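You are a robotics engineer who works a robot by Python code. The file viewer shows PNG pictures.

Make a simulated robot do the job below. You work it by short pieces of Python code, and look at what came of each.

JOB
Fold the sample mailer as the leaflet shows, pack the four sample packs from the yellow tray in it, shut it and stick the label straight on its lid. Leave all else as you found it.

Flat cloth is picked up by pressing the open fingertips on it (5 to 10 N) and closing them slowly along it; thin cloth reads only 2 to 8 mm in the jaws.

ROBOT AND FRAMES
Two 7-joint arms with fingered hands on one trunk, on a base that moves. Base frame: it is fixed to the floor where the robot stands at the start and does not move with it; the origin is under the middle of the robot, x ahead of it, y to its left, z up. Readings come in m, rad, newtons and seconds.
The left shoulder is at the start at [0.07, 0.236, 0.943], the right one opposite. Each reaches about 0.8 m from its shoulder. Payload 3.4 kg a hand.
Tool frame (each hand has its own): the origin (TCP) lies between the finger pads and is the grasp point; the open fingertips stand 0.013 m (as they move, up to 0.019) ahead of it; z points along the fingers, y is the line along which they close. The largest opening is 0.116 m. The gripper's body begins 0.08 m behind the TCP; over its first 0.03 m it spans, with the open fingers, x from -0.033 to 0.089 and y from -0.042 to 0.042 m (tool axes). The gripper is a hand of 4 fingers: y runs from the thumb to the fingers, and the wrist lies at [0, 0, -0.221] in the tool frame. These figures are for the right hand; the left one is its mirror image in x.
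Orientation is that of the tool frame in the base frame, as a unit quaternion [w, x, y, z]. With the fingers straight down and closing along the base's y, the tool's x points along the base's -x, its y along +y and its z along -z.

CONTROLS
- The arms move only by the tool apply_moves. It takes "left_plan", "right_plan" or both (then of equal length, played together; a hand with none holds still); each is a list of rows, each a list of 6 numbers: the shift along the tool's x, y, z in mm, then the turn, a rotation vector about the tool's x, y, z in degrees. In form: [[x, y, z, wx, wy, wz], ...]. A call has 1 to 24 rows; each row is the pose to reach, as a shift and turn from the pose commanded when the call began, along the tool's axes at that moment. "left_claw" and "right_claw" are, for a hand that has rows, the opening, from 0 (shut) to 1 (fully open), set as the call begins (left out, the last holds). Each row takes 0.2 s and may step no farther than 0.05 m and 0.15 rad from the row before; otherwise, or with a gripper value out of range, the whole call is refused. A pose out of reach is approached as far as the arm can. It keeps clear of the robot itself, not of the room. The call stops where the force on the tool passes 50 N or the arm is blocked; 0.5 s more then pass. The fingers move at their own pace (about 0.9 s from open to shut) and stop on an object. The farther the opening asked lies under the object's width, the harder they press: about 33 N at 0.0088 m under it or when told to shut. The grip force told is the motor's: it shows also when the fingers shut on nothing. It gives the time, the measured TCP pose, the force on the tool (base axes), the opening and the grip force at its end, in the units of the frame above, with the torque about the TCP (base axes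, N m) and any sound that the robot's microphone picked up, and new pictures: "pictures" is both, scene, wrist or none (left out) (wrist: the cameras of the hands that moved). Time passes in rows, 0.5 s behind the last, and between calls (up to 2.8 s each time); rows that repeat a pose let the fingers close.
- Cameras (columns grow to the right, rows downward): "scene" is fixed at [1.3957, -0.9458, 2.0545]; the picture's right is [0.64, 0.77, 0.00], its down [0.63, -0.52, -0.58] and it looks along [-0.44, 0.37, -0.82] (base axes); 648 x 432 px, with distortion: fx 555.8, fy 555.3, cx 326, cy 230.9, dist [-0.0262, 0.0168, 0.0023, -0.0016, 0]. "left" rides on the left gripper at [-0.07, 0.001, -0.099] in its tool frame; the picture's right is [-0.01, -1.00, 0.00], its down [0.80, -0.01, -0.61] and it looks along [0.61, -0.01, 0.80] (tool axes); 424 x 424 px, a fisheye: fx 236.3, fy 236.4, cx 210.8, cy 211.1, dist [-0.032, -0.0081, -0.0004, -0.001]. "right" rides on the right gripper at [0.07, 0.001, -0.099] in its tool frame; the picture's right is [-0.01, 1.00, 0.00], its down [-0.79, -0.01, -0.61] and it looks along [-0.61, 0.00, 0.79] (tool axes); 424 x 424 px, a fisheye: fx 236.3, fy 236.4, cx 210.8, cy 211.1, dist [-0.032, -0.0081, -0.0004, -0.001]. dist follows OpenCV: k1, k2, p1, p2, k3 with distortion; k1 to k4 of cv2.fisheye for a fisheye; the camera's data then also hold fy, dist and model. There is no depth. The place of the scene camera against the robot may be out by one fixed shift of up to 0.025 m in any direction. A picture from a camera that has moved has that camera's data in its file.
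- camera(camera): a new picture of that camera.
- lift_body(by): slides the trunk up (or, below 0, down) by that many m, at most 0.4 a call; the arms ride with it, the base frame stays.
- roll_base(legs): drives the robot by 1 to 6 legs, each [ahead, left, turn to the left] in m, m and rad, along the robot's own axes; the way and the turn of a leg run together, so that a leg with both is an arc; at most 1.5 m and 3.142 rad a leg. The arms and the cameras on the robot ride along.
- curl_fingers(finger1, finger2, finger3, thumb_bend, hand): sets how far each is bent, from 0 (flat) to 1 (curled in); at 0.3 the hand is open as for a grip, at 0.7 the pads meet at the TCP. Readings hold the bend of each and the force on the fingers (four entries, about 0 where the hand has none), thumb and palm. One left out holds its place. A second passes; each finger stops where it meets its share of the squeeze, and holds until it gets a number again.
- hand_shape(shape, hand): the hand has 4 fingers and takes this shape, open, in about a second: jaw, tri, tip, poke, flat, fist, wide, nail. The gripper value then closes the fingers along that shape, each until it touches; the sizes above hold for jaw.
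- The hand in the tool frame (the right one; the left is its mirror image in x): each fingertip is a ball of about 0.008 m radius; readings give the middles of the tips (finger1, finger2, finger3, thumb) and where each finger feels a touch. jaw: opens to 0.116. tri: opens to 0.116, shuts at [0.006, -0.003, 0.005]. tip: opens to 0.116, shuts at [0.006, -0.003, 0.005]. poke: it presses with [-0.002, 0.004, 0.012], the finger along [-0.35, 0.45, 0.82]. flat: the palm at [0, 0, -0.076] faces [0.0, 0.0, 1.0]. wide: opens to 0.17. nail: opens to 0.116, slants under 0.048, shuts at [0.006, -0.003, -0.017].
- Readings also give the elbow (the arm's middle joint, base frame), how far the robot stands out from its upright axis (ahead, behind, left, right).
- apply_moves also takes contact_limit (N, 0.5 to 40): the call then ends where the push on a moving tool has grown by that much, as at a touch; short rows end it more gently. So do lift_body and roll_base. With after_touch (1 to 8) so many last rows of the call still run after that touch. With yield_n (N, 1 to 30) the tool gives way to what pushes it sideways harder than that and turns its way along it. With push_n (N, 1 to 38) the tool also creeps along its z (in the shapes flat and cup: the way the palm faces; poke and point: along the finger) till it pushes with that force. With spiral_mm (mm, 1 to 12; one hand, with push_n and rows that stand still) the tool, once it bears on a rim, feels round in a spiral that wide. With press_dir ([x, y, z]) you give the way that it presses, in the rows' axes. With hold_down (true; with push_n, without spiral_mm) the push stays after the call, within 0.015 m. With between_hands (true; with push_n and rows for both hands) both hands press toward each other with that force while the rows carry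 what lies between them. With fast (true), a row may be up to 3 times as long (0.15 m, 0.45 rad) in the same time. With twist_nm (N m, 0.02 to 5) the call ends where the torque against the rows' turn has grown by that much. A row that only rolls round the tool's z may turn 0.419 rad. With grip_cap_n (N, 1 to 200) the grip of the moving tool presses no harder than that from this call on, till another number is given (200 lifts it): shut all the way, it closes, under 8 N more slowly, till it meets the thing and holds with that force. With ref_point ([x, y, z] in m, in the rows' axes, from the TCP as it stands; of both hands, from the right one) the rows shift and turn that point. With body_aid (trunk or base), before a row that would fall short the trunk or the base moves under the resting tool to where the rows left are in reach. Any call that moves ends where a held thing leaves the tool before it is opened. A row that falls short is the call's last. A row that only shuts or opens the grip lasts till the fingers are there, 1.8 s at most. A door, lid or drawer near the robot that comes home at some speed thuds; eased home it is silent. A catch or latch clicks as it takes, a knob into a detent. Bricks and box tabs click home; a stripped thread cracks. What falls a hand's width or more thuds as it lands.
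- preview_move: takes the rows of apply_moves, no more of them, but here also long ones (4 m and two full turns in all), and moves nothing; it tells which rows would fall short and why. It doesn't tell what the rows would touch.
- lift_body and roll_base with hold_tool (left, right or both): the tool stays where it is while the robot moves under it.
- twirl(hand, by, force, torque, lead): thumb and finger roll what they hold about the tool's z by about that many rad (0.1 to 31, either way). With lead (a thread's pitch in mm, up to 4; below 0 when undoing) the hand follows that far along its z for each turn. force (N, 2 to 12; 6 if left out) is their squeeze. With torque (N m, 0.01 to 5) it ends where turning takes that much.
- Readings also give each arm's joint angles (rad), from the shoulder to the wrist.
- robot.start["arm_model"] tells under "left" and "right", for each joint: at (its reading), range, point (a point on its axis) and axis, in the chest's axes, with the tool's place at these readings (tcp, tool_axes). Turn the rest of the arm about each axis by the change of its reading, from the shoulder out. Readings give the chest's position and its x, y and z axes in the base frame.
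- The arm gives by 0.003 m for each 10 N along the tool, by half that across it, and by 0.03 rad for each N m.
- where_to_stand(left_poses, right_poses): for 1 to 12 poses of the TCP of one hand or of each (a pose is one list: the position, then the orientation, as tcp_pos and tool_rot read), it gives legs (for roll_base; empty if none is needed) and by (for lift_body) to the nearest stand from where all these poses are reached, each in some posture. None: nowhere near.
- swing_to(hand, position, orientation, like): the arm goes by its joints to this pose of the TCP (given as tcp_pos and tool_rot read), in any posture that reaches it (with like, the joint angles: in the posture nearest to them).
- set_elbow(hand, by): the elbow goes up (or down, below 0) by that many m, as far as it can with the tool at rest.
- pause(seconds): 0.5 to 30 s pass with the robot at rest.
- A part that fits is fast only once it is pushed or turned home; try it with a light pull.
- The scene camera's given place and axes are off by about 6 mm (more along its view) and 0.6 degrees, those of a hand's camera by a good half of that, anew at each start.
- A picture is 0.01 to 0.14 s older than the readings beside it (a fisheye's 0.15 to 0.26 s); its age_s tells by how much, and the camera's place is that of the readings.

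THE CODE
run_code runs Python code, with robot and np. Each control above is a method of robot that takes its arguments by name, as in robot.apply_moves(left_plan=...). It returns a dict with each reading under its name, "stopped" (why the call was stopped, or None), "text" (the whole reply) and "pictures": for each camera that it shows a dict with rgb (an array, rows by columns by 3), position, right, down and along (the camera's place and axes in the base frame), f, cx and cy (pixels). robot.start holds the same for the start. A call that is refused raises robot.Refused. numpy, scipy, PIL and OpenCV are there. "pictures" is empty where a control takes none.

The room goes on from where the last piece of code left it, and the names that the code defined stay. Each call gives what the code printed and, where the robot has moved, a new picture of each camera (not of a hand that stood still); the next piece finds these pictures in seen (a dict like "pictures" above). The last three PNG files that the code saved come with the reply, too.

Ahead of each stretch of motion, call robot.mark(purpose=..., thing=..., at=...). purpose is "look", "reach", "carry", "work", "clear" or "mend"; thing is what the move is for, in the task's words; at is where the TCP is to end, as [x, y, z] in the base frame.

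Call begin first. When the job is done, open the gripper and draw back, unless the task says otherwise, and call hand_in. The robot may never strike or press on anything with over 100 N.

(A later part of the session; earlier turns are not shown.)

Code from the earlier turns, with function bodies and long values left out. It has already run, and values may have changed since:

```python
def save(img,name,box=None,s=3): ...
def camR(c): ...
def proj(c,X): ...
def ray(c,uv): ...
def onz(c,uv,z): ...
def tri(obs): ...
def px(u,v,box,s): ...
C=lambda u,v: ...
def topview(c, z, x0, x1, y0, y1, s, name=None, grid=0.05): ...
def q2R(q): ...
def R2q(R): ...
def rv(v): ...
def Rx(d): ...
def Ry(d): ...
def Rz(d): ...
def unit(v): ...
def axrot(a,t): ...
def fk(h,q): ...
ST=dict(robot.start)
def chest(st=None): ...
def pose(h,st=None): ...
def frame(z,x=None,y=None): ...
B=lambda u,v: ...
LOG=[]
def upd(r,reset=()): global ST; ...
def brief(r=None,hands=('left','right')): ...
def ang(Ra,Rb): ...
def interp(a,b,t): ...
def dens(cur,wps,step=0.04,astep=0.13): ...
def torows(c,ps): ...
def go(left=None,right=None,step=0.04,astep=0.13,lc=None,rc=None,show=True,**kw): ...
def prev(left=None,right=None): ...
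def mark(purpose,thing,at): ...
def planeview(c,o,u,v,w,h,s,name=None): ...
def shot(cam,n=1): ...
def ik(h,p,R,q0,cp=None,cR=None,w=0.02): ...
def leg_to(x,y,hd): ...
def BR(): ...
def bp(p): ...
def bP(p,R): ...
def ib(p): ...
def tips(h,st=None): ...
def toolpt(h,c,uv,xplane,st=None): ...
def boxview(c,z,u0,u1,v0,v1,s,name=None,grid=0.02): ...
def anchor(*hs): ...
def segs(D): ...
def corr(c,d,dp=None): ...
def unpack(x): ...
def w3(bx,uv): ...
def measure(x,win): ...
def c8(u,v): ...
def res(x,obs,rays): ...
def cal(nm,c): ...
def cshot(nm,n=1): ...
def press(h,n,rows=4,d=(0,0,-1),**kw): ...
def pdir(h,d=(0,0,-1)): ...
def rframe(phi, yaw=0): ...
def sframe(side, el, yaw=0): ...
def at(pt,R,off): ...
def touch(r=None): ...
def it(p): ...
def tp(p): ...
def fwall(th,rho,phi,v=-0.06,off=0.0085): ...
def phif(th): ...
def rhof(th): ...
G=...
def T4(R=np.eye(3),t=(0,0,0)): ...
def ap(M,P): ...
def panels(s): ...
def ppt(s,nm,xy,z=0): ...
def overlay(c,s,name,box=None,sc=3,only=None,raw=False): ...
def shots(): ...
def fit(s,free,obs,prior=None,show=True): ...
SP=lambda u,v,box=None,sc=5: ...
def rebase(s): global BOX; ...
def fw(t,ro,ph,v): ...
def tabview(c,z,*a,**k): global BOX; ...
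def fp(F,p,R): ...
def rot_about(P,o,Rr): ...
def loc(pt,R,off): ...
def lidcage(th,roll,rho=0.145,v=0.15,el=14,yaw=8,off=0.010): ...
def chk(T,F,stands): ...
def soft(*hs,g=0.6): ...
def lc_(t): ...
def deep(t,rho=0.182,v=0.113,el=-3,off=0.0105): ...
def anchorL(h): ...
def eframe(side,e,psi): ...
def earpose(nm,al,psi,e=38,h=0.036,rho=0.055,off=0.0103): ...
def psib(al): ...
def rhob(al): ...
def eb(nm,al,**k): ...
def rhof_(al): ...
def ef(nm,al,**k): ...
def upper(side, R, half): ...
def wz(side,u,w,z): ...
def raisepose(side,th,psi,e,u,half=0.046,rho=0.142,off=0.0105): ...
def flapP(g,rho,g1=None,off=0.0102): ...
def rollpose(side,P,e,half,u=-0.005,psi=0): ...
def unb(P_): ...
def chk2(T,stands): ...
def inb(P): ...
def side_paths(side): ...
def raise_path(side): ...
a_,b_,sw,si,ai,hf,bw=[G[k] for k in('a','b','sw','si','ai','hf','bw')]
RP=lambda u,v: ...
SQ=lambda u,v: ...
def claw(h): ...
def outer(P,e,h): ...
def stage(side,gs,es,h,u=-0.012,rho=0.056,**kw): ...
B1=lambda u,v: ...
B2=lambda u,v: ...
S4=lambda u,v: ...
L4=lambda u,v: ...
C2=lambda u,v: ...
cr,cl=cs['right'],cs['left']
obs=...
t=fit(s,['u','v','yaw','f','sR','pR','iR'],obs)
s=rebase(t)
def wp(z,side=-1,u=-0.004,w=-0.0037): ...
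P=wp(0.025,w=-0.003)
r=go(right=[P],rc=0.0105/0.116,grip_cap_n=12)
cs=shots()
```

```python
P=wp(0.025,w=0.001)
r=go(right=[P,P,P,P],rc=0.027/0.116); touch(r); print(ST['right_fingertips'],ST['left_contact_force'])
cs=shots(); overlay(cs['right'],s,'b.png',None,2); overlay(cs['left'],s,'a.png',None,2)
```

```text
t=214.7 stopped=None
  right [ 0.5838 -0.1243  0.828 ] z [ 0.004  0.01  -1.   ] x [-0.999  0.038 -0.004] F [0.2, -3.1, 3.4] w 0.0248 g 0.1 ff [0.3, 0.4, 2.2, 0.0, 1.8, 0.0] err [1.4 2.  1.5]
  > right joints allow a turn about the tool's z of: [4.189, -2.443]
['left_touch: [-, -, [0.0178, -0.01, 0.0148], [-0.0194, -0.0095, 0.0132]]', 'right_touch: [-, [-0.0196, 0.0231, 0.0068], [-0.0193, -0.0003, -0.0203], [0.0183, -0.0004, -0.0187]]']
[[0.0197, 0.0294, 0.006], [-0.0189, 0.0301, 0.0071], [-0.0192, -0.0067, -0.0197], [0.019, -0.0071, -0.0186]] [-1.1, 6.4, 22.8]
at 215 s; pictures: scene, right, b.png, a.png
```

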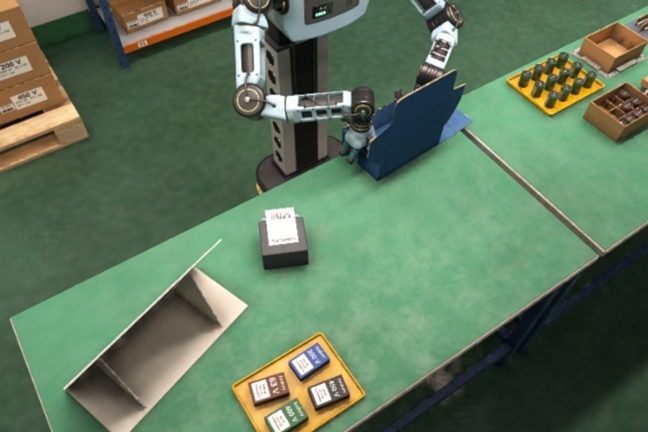

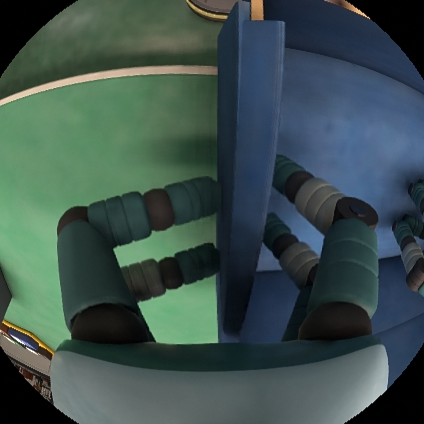

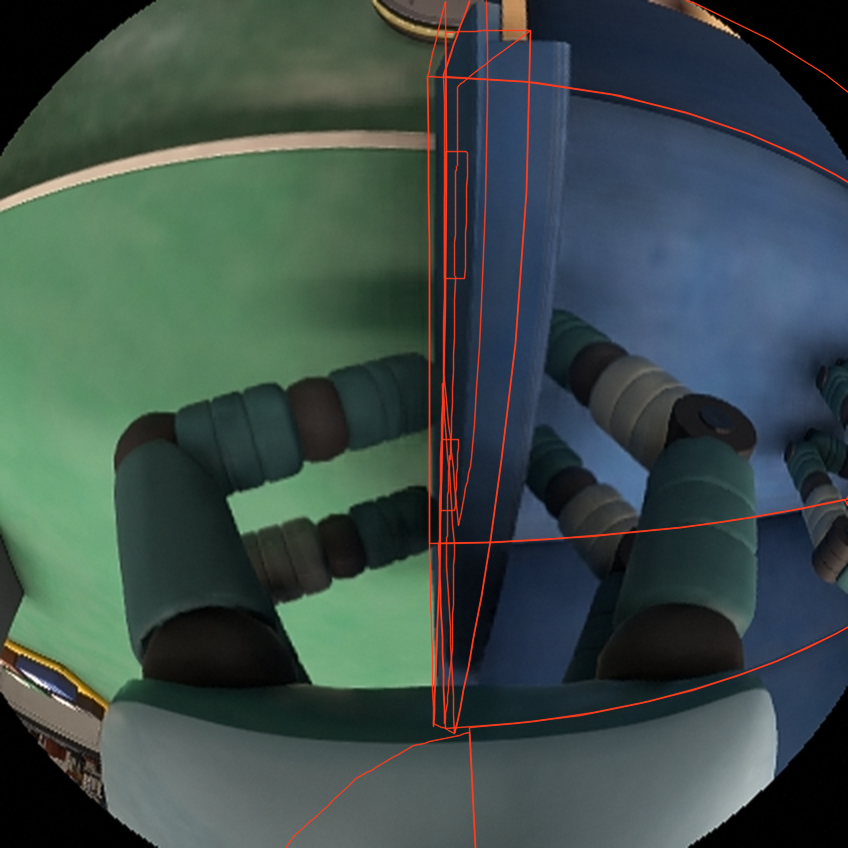

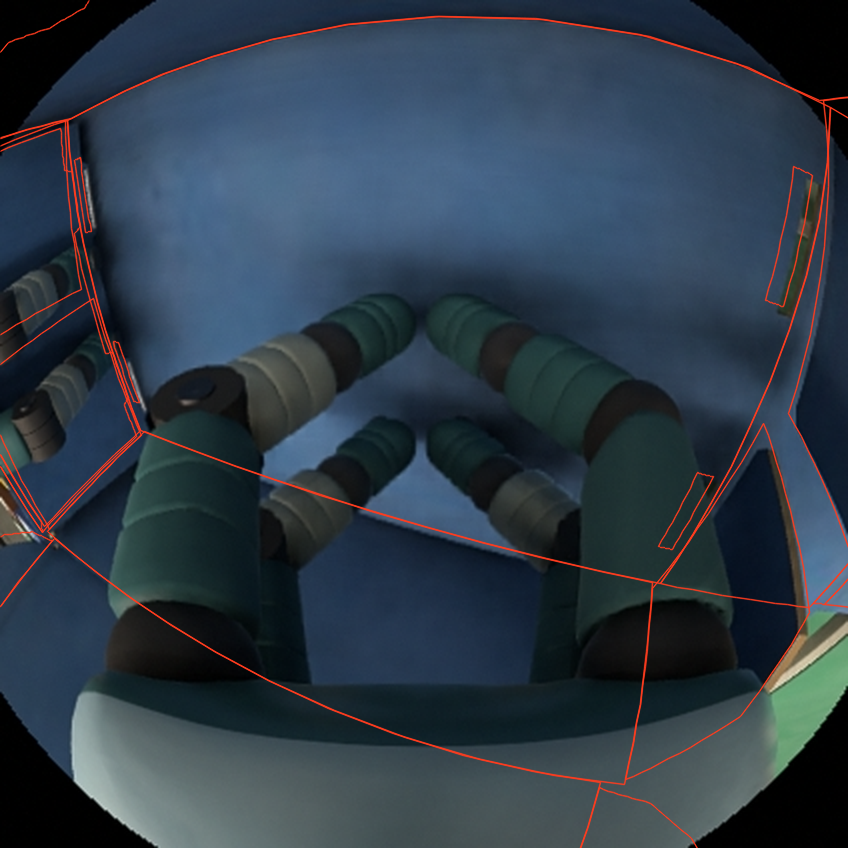

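```python
r=upd(robot.pause(seconds=0.5)); LOG.append(r); brief(r,['right','left']); touch(r); print(ST['right_fingertips'],ST['right_bend'],ST['right_mean force'])
for r_ in LOG[-32:]:
    if 'right_fingertips' in r_: print(r_['time'],r_['right_shape'],r_['right_gripper_width'],r_['right_grasp_force'],[ (round(x[1],4),round(x[2],4)) for x in r_['right_fingertips']],r_['right_bend'],r_['right_finger forces'])
```

```text
t=215.2 stopped=None
  right [ 0.5837 -0.1245  0.8279] z [ 0.002  0.01  -1.   ] x [-0.999  0.038 -0.002] F [0.6, -2.5, 4.0] w 0.0247 g 0.1 ff [0.5, 0.5, 1.8, 0.1, 1.6, 0.0] err [1.3 1.8 1.4]
  left [0.6036 0.0403 0.8194] z [-0.004 -0.339 -0.941] x [ 1.    -0.024  0.004] F [-0.6, 5.5, 22.5] w 0.0026 g 0.1 ff [0.1, 0.0, 11.3, 0.0, 11.0, 0.0] err [0.  2.  2.1]
['left_touch: [-, -, [0.0185, -0.0089, 0.0135], [-0.0201, -0.0104, 0.0145]]', 'right_touch: [[0.019, 0.0222, 0.008], [-0.0188, 0.0232, 0.0069], [-0.0195, 0.0005, -0.02], [0.0191, -0.0004, -0.02]]']
[[0.0197, 0.0294, 0.006], [-0.0189, 0.0301, 0.0071], [-0.0192, -0.0074, -0.0195], [0.019, -0.0071, -0.0186]] [0.54, 0.55, 0.77, 0.53] [0.24, -3.07, 2.11]
160.4 jaw 0.0022 0.0 [(0.0092, 0.0048), (0.0096, 0.0057), (-0.0086, 0.0048), (-0.0091, 0.005)] [0.69, 0.69, 0.69, 0.69] [0.1, 0.0, 0.1, 0.0, 0.0, 0.0]
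163.9 jaw 0.0013 0.1 [(0.0114, 0.0052), (0.0096, 0.0057), (-0.0086, 0.0048), (-0.0091, 0.005)] [0.68, 0.69, 0.69, 0.69] [0.8, 0.0, 0.1, 0.0, 0.0, 0.0]
165.0 jaw 0.0016 0.0 [(0.0091, 0.0038), (0.0096, 0.0057), (-0.0086, 0.0048), (-0.0091, 0.005)] [0.69, 0.69, 0.69, 0.69] [0.0, 0.1, 0.0, 0.0, 0.0, 0.1]
168.7 jaw 0.0771 0.1 [(0.0459, 0.0049), (0.0463, 0.0052), (-0.0458, 0.005), (-0.0457, 0.0055)] [0.44, 0.44, 0.44, 0.43] [0.0, 1.5, 0.1, 0.1, 0.0, 0.0]
172.0 jaw 0.0763 0.0 [(0.0432, 0.0043), (0.0471, 0.0042), (-0.0458, 0.005), (-0.0457, 0.0055)] [0.45, 0.43, 0.44, 0.43] [5.9, 1.2, 0.1, 0.0, 0.9, 0.1]
174.3 jaw 0.0769 0.1 [(0.0479, 0.0049), (0.0457, 0.005), (-0.0458, 0.005), (-0.0456, 0.0042)] [0.43, 0.44, 0.44, 0.43] [0.8, 1.5, 0.0, 0.0, 0.0, 0.0]
175.6 jaw 0.0768 0.0 [(0.0462, 0.0047), (0.0457, 0.005), (-0.0458, 0.005), (-0.0456, 0.0042)] [0.44, 0.44, 0.44, 0.43] [2.7, 1.5, 0.0, 0.0, 0.1, 0.0]
176.9 jaw 0.0656 0.1 [(0.0428, 0.0041), (0.0422, 0.0042), (-0.0388, 0.0055), (-0.0403, 0.0053)] [0.46, 0.46, 0.48, 0.47] [3.6, 5.9, 0.1, 0.1, 0.1, 0.1]
179.9 jaw 0.0647 0.0 [(0.0404, 0.0043), (0.0409, 0.0042), (-0.0404, 0.0052), (-0.0408, 0.0052)] [0.48, 0.48, 0.48, 0.47] [4.7, 4.9, 0.3, 0.0, 0.1, 0.0]
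181.7 jaw 0.0649 0.1 [(0.0399, 0.0048), (0.0393, 0.0048), (-0.0404, 0.0052), (-0.0408, 0.0052)] [0.48, 0.48, 0.48, 0.47] [6.0, 3.6, 0.2, 0.0, 0.1, 0.1]
183.2 jaw 0.0623 0.1 [(0.038, 0.0049), (0.0393, 0.0048), (-0.0404, 0.0052), (-0.0396, 0.0037)] [0.49, 0.48, 0.48, 0.48] [0.7, 0.1, 0.2, 0.0, 0.6, 0.0]
184.2 jaw 0.0645 0.2 [(0.04, 0.0051), (0.0393, 0.0048), (-0.0404, 0.0052), (-0.0398, 0.0053)] [0.48, 0.48, 0.48, 0.47] [0.3, 0.5, 0.1, 0.0, 0.6, 0.1]
185.8 jaw 0.0653 0.0 [(0.04, 0.0051), (0.0412, 0.0044), (-0.0404, 0.0052), (-0.0415, 0.0055)] [0.48, 0.48, 0.48, 0.47] [0.4, 0.3, 0.4, 0.0, 0.3, 0.0]
186.7 jaw 0.0462 6.6 [(0.0295, 0.0047), (0.0297, 0.0043), (-0.0297, 0.0047), (-0.0306, 0.0038)] [0.55, 0.55, 0.55, 0.53] [0.9, 0.9, 2.5, 0.1, 1.4, 0.0]
188.2 jaw 0.0411 0.1 [(0.0306, 0.0048), (0.031, 0.0052), (-0.0276, 0.0043), (-0.0279, 0.005)] [0.54, 0.54, 0.57, 0.56] [0.6, 0.4, 0.1, 0.0, 0.1, 0.0]
189.2 jaw 0.0389 0.0 [(0.0279, 0.0049), (0.0275, 0.0048), (-0.0268, 0.0048), (-0.0279, 0.005)] [0.56, 0.56, 0.57, 0.56] [1.0, 0.9, 0.0, 0.1, 0.0, 0.0]
191.1 jaw 0.0121 10.1 [(0.018, 0.0028), (0.0175, 0.0026), (-0.0044, 0.0012), (-0.004, 0.0019)] [0.64, 0.64, 0.73, 0.77] [4.4, 3.5, 5.2, 0.1, 4.4, 0.1]
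191.9 jaw 0.0108 22.2 [(0.0162, 0.003), (0.017, 0.0021), (-0.0023, 0.0013), (-0.0027, 0.0009)] [0.65, 0.65, 0.73, 0.77] [15.0, 14.2, 16.1, 0.0, 15.0, 0.0]
193.3 jaw 0.0109 21.8 [(0.0161, 0.0022), (0.017, 0.0021), (-0.0023, 0.0013), (-0.0027, 0.0009)] [0.65, 0.65, 0.73, 0.77] [16.3, 14.8, 17.7, 0.1, 17.0, 0.0]
194.5 jaw 0.011 8.9 [(0.0175, 0.0015), (0.017, 0.0021), (-0.0052, 0.0022), (-0.0042, 0.002)] [0.65, 0.65, 0.72, 0.75] [6.1, 4.9, 5.6, 0.0, 5.9, 0.0]
196.3 jaw 0.0106 9.4 [(0.0175, 0.0015), (0.017, 0.0021), (-0.0052, 0.0022), (-0.0042, 0.002)] [0.65, 0.65, 0.72, 0.74] [4.7, 4.9, 5.2, 0.0, 4.6, 0.1]
197.9 jaw 0.031 0.0 [(0.0273, 0.005), (0.0297, 0.0057), (-0.0218, 0.0052), (-0.0204, 0.0049)] [0.57, 0.55, 0.61, 0.61] [0.8, 0.0, 0.0, 0.0, 0.5, 0.1]
200.2 jaw 0.0216 0.4 [(0.022, 0.0038), (0.0215, 0.004), (-0.0155, 0.0044), (-0.0159, 0.0038)] [0.61, 0.6, 0.65, 0.64] [0.3, 0.4, 0.1, 0.1, 0.1, 0.0]
201.6 jaw 0.0219 1.1 [(0.022, 0.0038), (0.0228, 0.0043), (-0.0157, 0.0039), (-0.0159, 0.0038)] [0.6, 0.6, 0.65, 0.64] [0.5, 0.5, 0.0, 0.0, 0.1, 0.0]
203.0 jaw 0.0219 0.7 [(0.022, 0.0038), (0.0228, 0.0043), (-0.0157, 0.0039), (-0.0159, 0.0038)] [0.6, 0.6, 0.65, 0.64] [0.4, 0.6, 0.0, 0.1, 0.4, 0.0]
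204.0 jaw 0.0272 0.1 [(0.0221, 0.0047), (0.0223, 0.0053), (-0.0208, 0.0039), (-0.0211, 0.0039)] [0.6, 0.61, 0.62, 0.61] [0.8, 0.9, 0.0, 0.1, 0.0, 0.0]
204.9 nail 0.1148 0.0 [(0.0639, 0.0054), (0.0645, 0.0053), (-0.062, 0.0062), (-0.0635, 0.0042)] [0.31, 0.31, 0.32, 0.3] [0.1, 0.1, 0.0, 0.0, 0.1, 0.1]
206.6 nail 0.1159 0.1 [(0.0666, 0.0044), (0.0671, 0.0061), (-0.0659, 0.0052), (-0.0655, 0.0053)] [0.3, 0.29, 0.3, 0.27] [0.0, 0.1, 0.0, 0.0, 0.1, 0.0]
211.4 nail 0.0298 9.2 [(0.0387, 0.0072), (0.0395, 0.0073), (-0.0092, -0.0201), (-0.0101, -0.0202)] [0.48, 0.48, 0.75, 0.48] [0.2, 0.4, 6.2, 0.1, 3.6, 0.0]
213.6 nail 0.02 11.7 [(0.0281, 0.0053), (0.0288, 0.0049), (-0.0017, -0.0207), (-0.0016, -0.0213)] [0.56, 0.56, 0.8, 0.58] [0.5, 0.7, 11.6, 0.0, 8.9, 0.0]
214.7 nail 0.0248 0.1 [(0.0294, 0.006), (0.0301, 0.0071), (-0.0067, -0.0197), (-0.0071, -0.0186)] [0.54, 0.55, 0.77, 0.53] [0.3, 0.4, 2.2, 0.0, 1.8, 0.0]
215.2 nail 0.0247 0.1 [(0.0294, 0.006), (0.0301, 0.0071), (-0.0074, -0.0195), (-0.0071, -0.0186)] [0.54, 0.55, 0.77, 0.53] [0.5, 0.5, 1.8, 0.1, 1.6, 0.0]
at 215 s; pictures: scene
```

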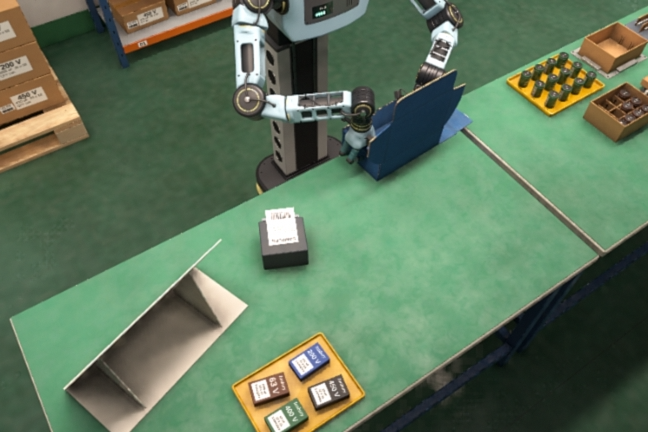

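```python
vt=ib(pose('right')[0])[1]; print(vt, vt+b_+0.0015)
s=rebase(dict(s,v=vt+b_+0.0015))
P=wp(0.025,w=0.0055)
r=go(right=[P,P,P,P,P]); touch(r); print(ST['right_fingertips'],ST['left_contact_force'])
cs=shots(); overlay(cs['right'],s,'b.png',None,2); overlay(cs['left'],s,'a.png',None,2)
```

```text
-0.12780094187430582 0.0022990581256941687
t=217.3 stopped=None
  right [ 0.5842 -0.1268  0.8256] z [ 0.002  0.01  -1.   ] x [-0.999  0.038 -0.002] F [0.8, -0.2, 1.3] w 0.024 g 0.1 ff [0.6, 0.4, 0.6, 0.1, 0.2, 0.0] err [ 1.9  1.7 -0.9]
  > right joints allow a turn about the tool's z of: [4.189, -2.443]
['left_touch: [-, -, [0.0181, -0.0096, 0.0128], [-0.0186, -0.0087, 0.0145]]', 'right_touch: [[0.0189, 0.0222, 0.0072], [-0.019, 0.0231, 0.0072], [-0.0195, 0.0018, -0.0202], -]']
[[0.0197, 0.0294, 0.006], [-0.0185, 0.0297, 0.0058], [-0.019, -0.0059, -0.0194], [0.0194, -0.0057, -0.0187]] [-0.5, 4.9, 27.3]
at 217 s; pictures: scene, b.png, a.png
```

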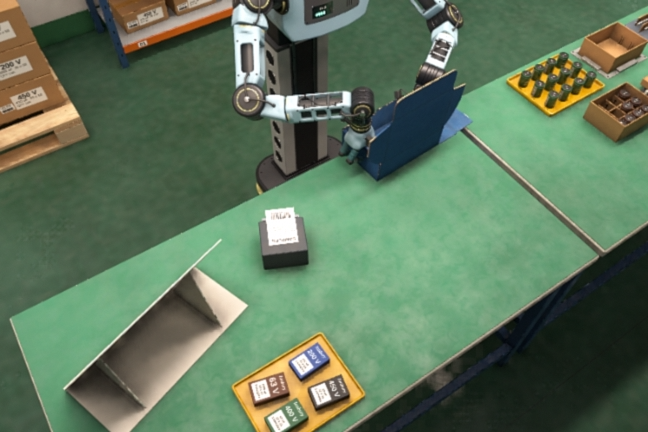

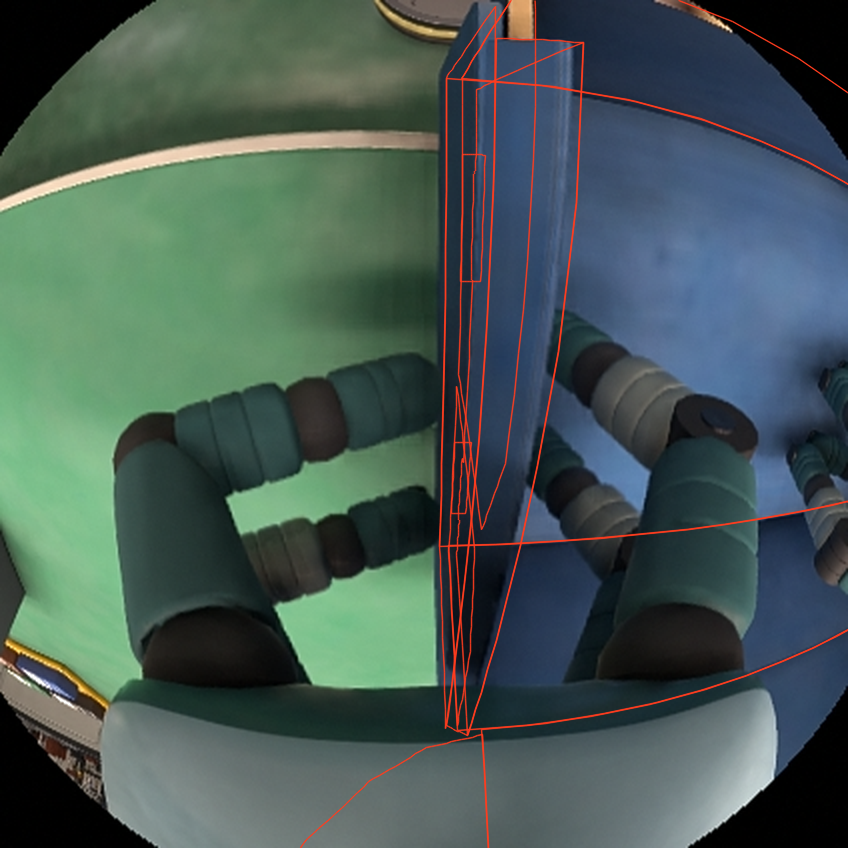

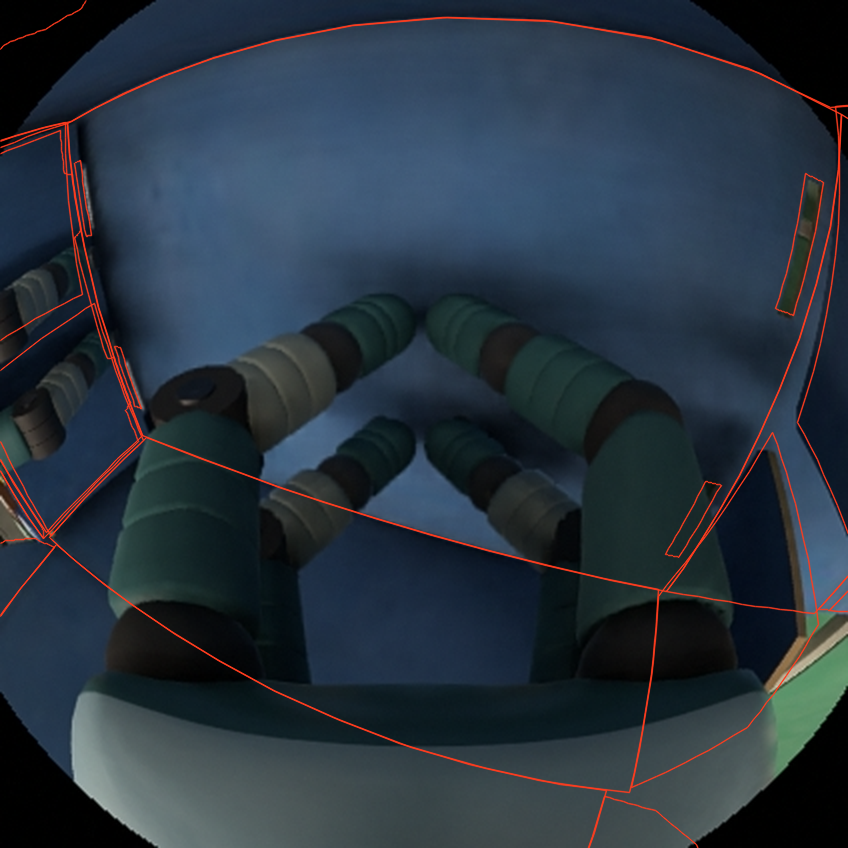

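```python
P=wp(0.025,w=0.011)
r=go(right=[P,P,P,P]); touch(r); print(ST['right_fingertips'],ST['left_contact_force'])
cs=shots(); overlay(cs['right'],s,'b.png',None,2); overlay(cs['left'],s,'a.png',None,2)
```

```text
t=218.4 stopped=None
  right [ 0.5827 -0.1327  0.8272] z [ 0.002  0.008 -1.   ] x [-0.999  0.038 -0.002] F [0.1, 0.9, -0.8] w 0.0242 g 0.0 ff [0.9, 0.4, 0.1, 0.1, 0.0, 0.1] err [0.6 1.2 0.7]
  > right joints allow a turn about the tool's z of: [4.189, -2.443]
['left_touch: [-, -, [0.018, -0.0098, 0.0143], [-0.0182, -0.0105, 0.0138]]', 'right_touch: [[0.019, 0.0231, 0.0062], [-0.0191, 0.0231, 0.0073], -, -]']
[[0.0197, 0.0294, 0.006], [-0.0193, 0.0305, 0.0061], [-0.019, -0.0059, -0.0194], [0.0194, -0.0057, -0.0187]] [-1.3, 3.7, 26.8]
at 218 s; pictures: scene, right, b.png, a.png
```

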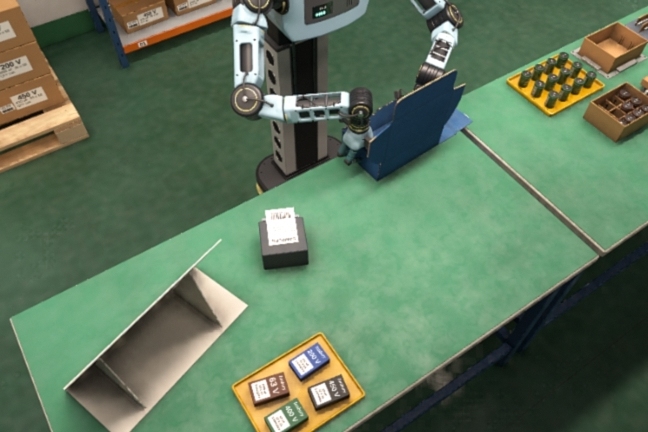

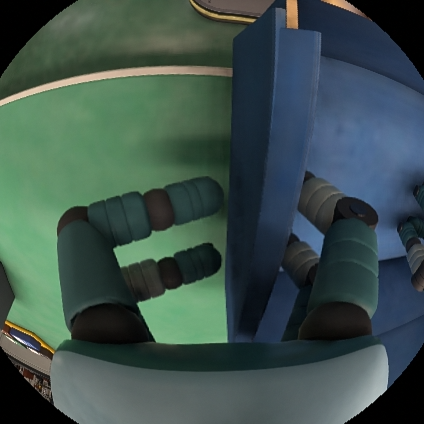

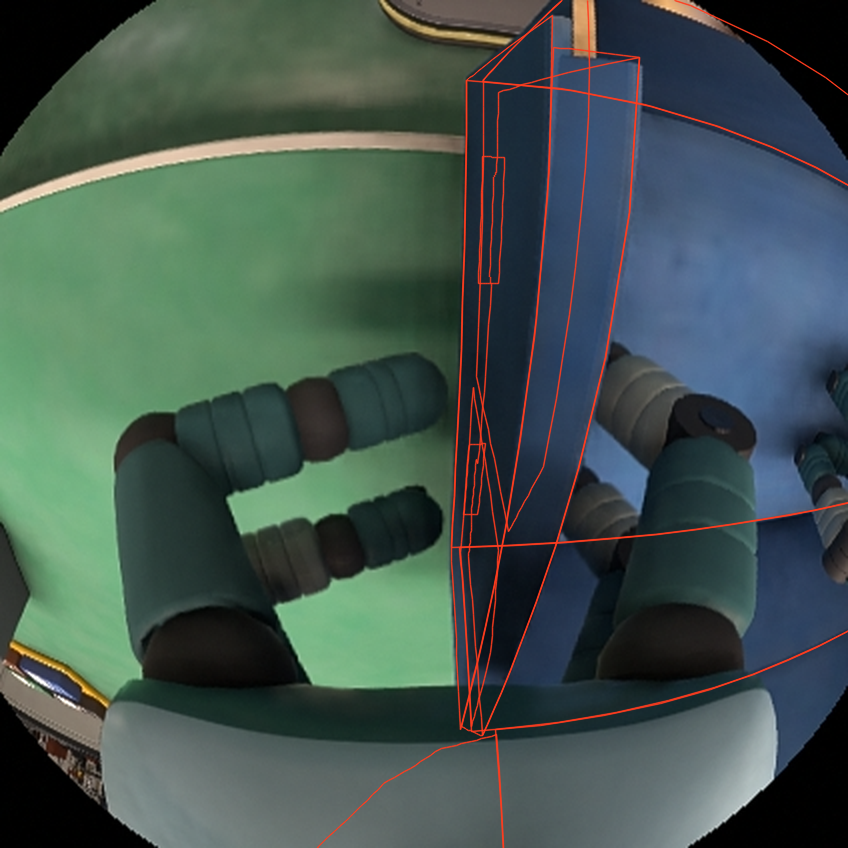

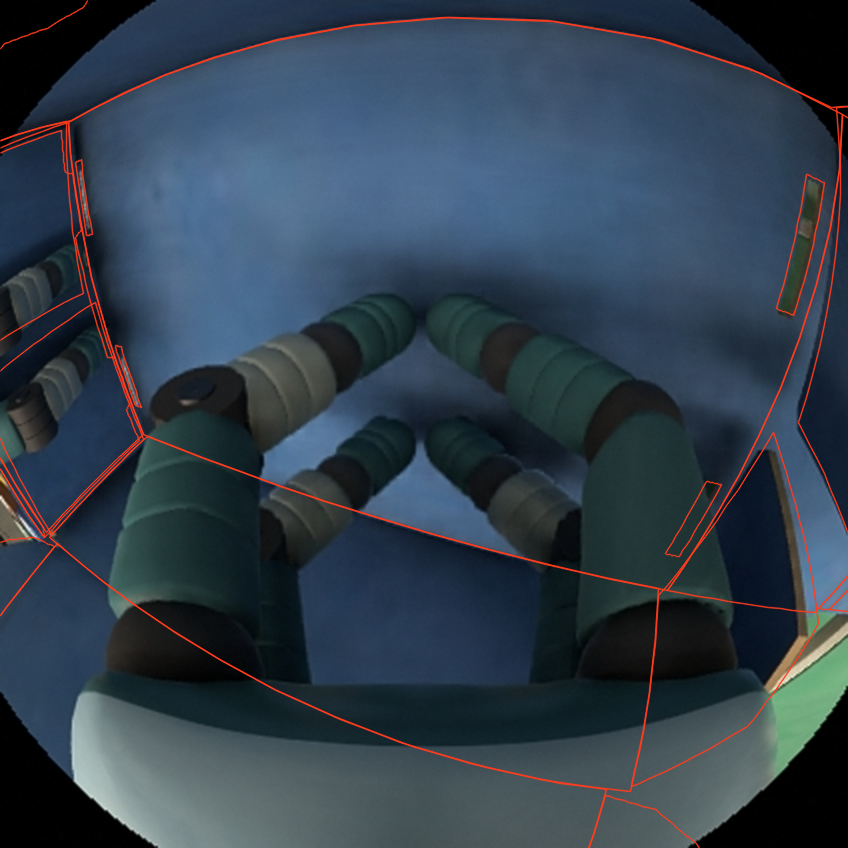

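```python
P=wp(0.028,w=0.004)
r=go(right=[P,P,P],rc=0.036/0.116); touch(r); print(ST['right_fingertips'],ST['left_contact_force'])
cs=shots(); overlay(cs['right'],s,'b.png',None,2)
```

```text
t=219.6 stopped=None
  right [ 0.5836 -0.1269  0.8295] z [ 0.002  0.008 -1.   ] x [-0.999  0.038 -0.002] F [0.3, 1.2, 0.1] w 0.0493 g 0.2 ff [0.8, 0.0, 0.1, 0.1, 0.1, 0.0] err [1.3 0.1 0. ]
  > right joints allow a turn about the tool's z of: [4.014, -2.443]
['left_touch: [-, -, [0.019, -0.0099, 0.0143], [-0.0183, -0.0097, 0.0136]]', 'right_touch: [[0.0192, 0.0392, 0.0058], -, -, -]']
[[0.0199, 0.0445, 0.0026], [-0.0199, 0.0509, 0.0042], [-0.019, -0.0251, -0.0171], [0.0187, -0.0245, -0.0172]] [-0.8, 3.8, 26.1]
at 220 s; pictures: scene, right, b.png
```

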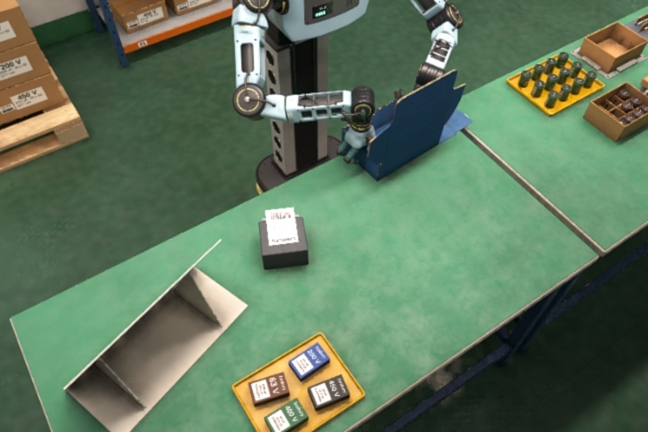

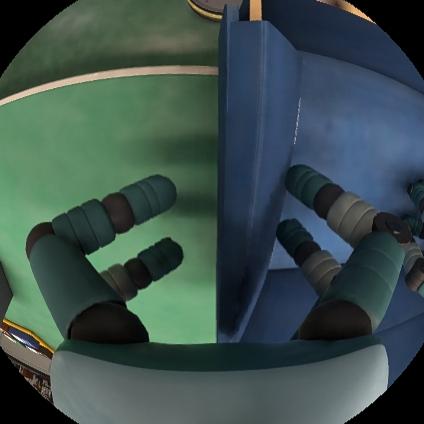

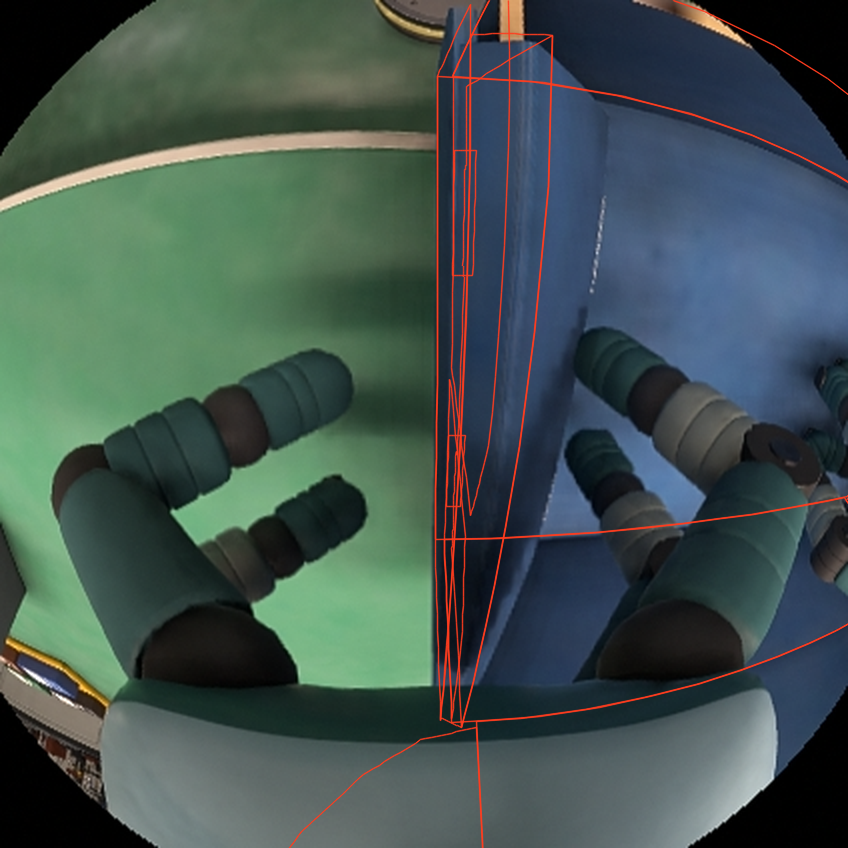

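```python
r=upd(robot.pause(seconds=1.0)); LOG.append(r); brief(r,['right']); touch(r); print(ST['right_fingertips'],ST['right_bend'])
```

```text
t=221.8 stopped=None
  right [ 0.5836 -0.1264  0.8294] z [ 0.002  0.004 -1.   ] x [-0.999  0.038 -0.002] F [-0.2, 2.4, 0.1] w 0.0354 g 0.1 ff [1.6, 0.4, 0.1, 0.0, 0.0, 0.0] err [ 1.3  0.6 -0.1]
['left_touch: [-, -, [0.0181, -0.0103, 0.0138], [-0.019, -0.01, 0.0146]]', 'right_touch: [[0.0189, 0.0176, -0.0162], [-0.0186, 0.0192, -0.0147], -, -]']
[[0.0187, 0.0246, -0.0172], [-0.0194, 0.0264, -0.016], [-0.019, -0.0251, -0.0171], [0.0187, -0.0245, -0.0172]] [0.62, 0.61, 0.61, 0.48]
at 222 s; pictures: scene, right
```

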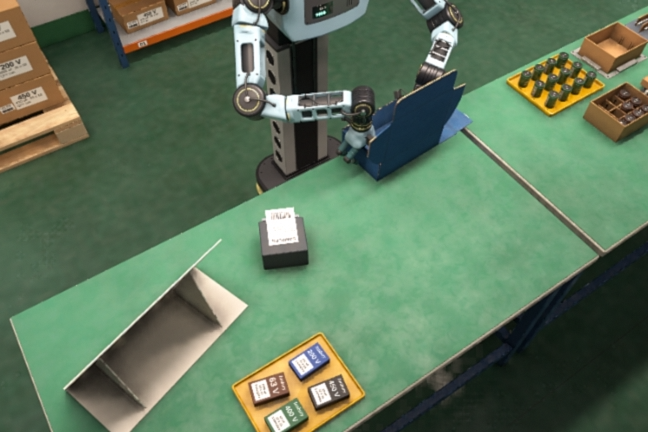

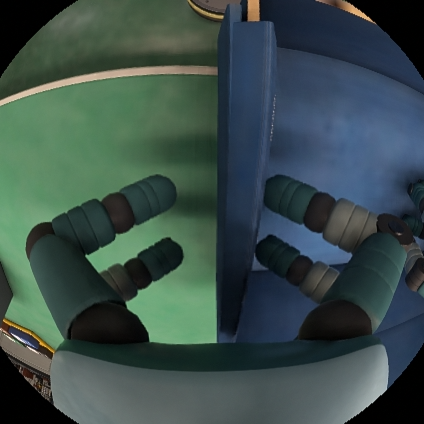

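```python
mark('work','right inner flap (tabs into the slots)',wp(0.004,w=0.0075)[0])
r=go(right=[wp(0.016,w=0.0075)],step=0.006); touch(r)
r=go(right=[wp(-0.004,w=0.0075)],step=0.003,contact_limit=24); touch(r); print(ST['right_fingertips'],ST['left_contact_force'],ib(pose('right')[0]))
cs=shots(); s.update(pR=90,iR=90); overlay(cs['right'],s,'b.png',None,2); overlay(cs['left'],s,'a.png',(0,50,120,300),4,raw=True)
```

```text
t=222.9 stopped=None
  right [ 0.5828 -0.1292  0.8175] z [ 0.002  0.006 -1.   ] x [-0.999  0.038 -0.002] F [-0.6, 1.1, 0.9] w 0.0351 g 0.0 ff [0.8, 0.7, 0.0, 0.0, 0.0, 0.0] err [0.6 1.3 0. ]
  > right joints allow a turn about the tool's z of: [4.363, -2.443]
['left_touch: [-, -, [0.0193, -0.0099, 0.0137], [-0.019, -0.0103, 0.0143]]', 'right_touch: [[0.019, 0.0169, -0.0167], [-0.0191, 0.0188, -0.0171], -, -]']
t=224.6 stopped=None
  right [ 0.5842 -0.1297  0.798 ] z [ 0.002  0.006 -1.   ] x [-0.999  0.038 -0.002] F [-0.5, 0.4, 3.7] w 0.0349 g 0.0 ff [0.5, 0.7, 0.0, 0.0, 0.1, 2.2] err [2.  0.8 0.5]
  > right joints allow a turn about the tool's z of: [4.363, -2.443]
['left_touch: [-, -, [0.0182, -0.0104, 0.0142], [-0.0194, -0.01, 0.0136]]', 'right_touch: [[0.0191, 0.0177, -0.0171], [-0.0187, 0.0179, -0.0169], -, -]']
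[[0.0187, 0.0246, -0.0172], [-0.0184, 0.0249, -0.0172], [-0.019, -0.0251, -0.0171], [0.0187, -0.0245, -0.0172]] [-0.9, 4.1, 24.8] [-0.002  -0.1353 -0.0035]
at 225 s; pictures: scene, right, b.png, a.png
```

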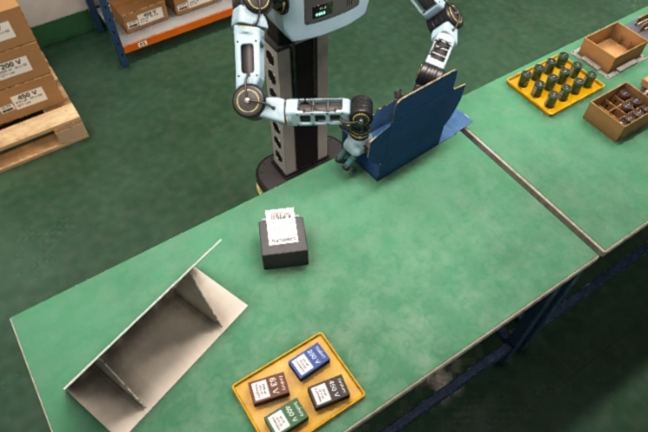

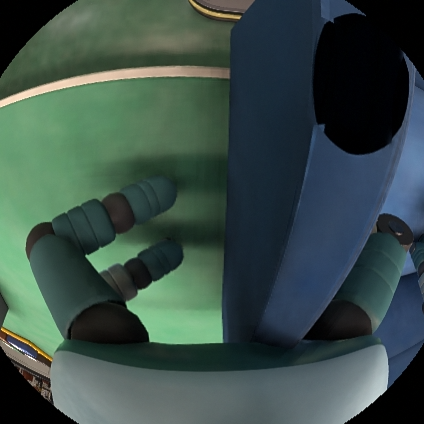

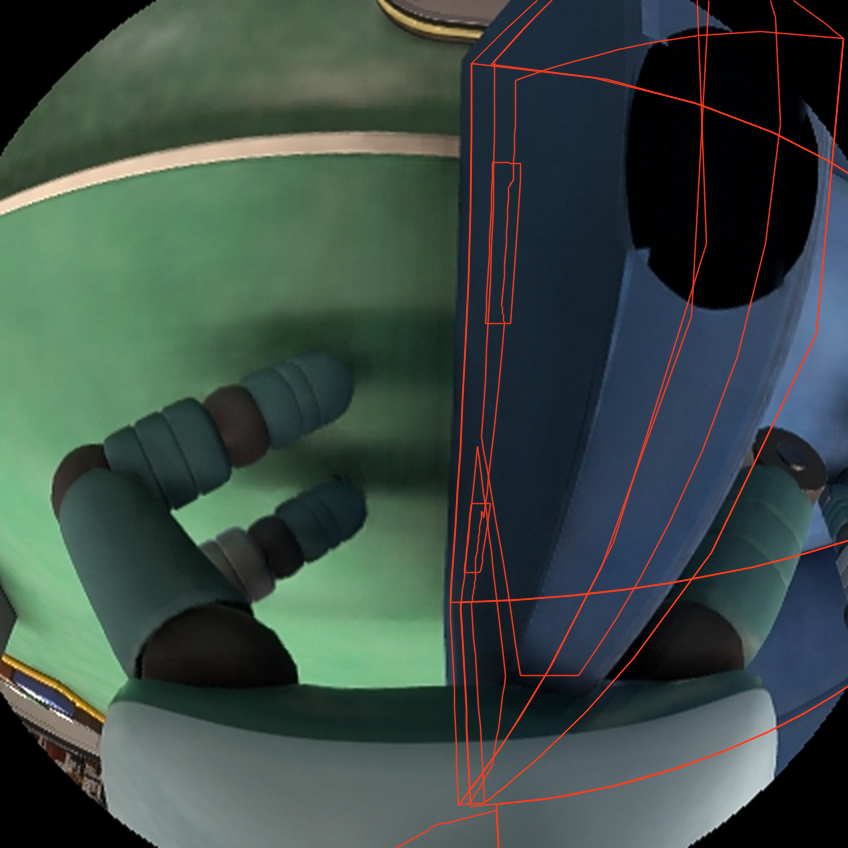

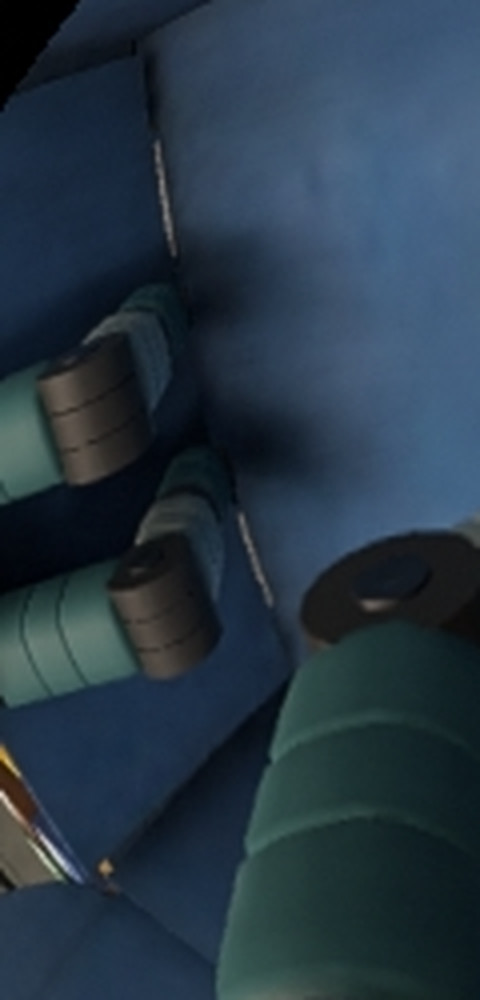

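```python
r=go(right=[wp(-0.013,w=0.0085)],step=0.002,contact_limit=20); touch(r); print(ST['right_fingertips'],ST['left_contact_force'],ib(pose('right')[0]),ST['right_torque'])
cs=shots(); overlay(cs['left'],s,'a.png',(0,50,120,300),4,raw=True)
```

```text
t=225.9 stopped=None
  right [ 0.5841 -0.1302  0.7943] z [ 0.002  0.022 -1.   ] x [-0.999  0.038 -0.002] F [0.4, 0.9, 15.1] w 0.0349 g 0.1 ff [7.1, 1.3, 0.0, 0.0, 0.0, 7.7] err [1.9 1.2 5.8]
  > right joints allow a turn about the tool's z of: [4.363, -2.443]
['left_touch: [-, -, [0.0166, -0.0104, 0.0142], [-0.0194, -0.0101, 0.0143]]', 'right_touch: [[0.0193, 0.0232, -0.0087], [-0.0174, 0.021, -0.0105], -, -]']
[[0.0187, 0.0246, -0.0172], [-0.0184, 0.0249, -0.0172], [-0.019, -0.0251, -0.0171], [0.0187, -0.0245, -0.0172]] [1.6, 3.5, 24.8] [-0.0021 -0.1358 -0.0072] [0.51, 0.18, -0.04]
at 226 s; pictures: scene, right, a.png
```

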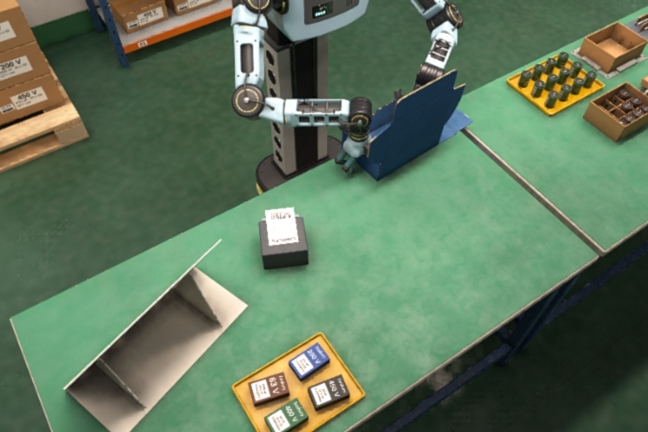

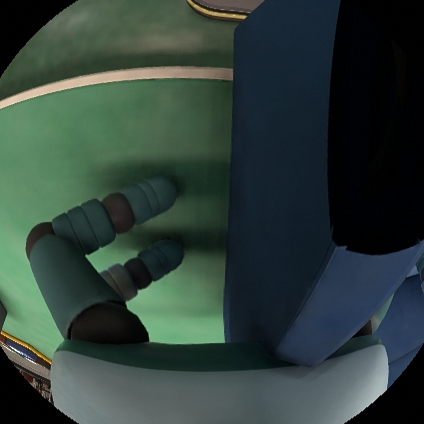

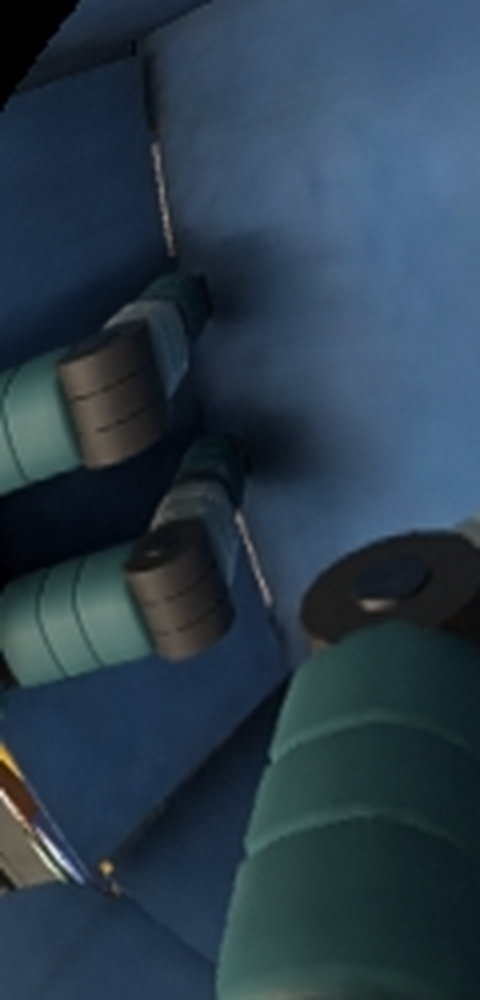

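```python
def gam(c,g=0.6):
    c5=dict(c); c5['rgb']=np.clip(255*(c['rgb']/255.)**g,0,255).astype(np.uint8); return c5
c4=gam(cshot('left',8))
overlay(c4,s,'a.png',(20,55,65,130),16,raw=True); overlay(c4,s,'b.png',(20,55,65,130),16,only=['slot3','slot1','base','iR']); overlay(c4,s,'c.png',(0,165,90,290),10,only=['slot3','slot1','base','iR','pR'])
```

```text
at 226 s; pictures: a.png, b.png, c.png
```

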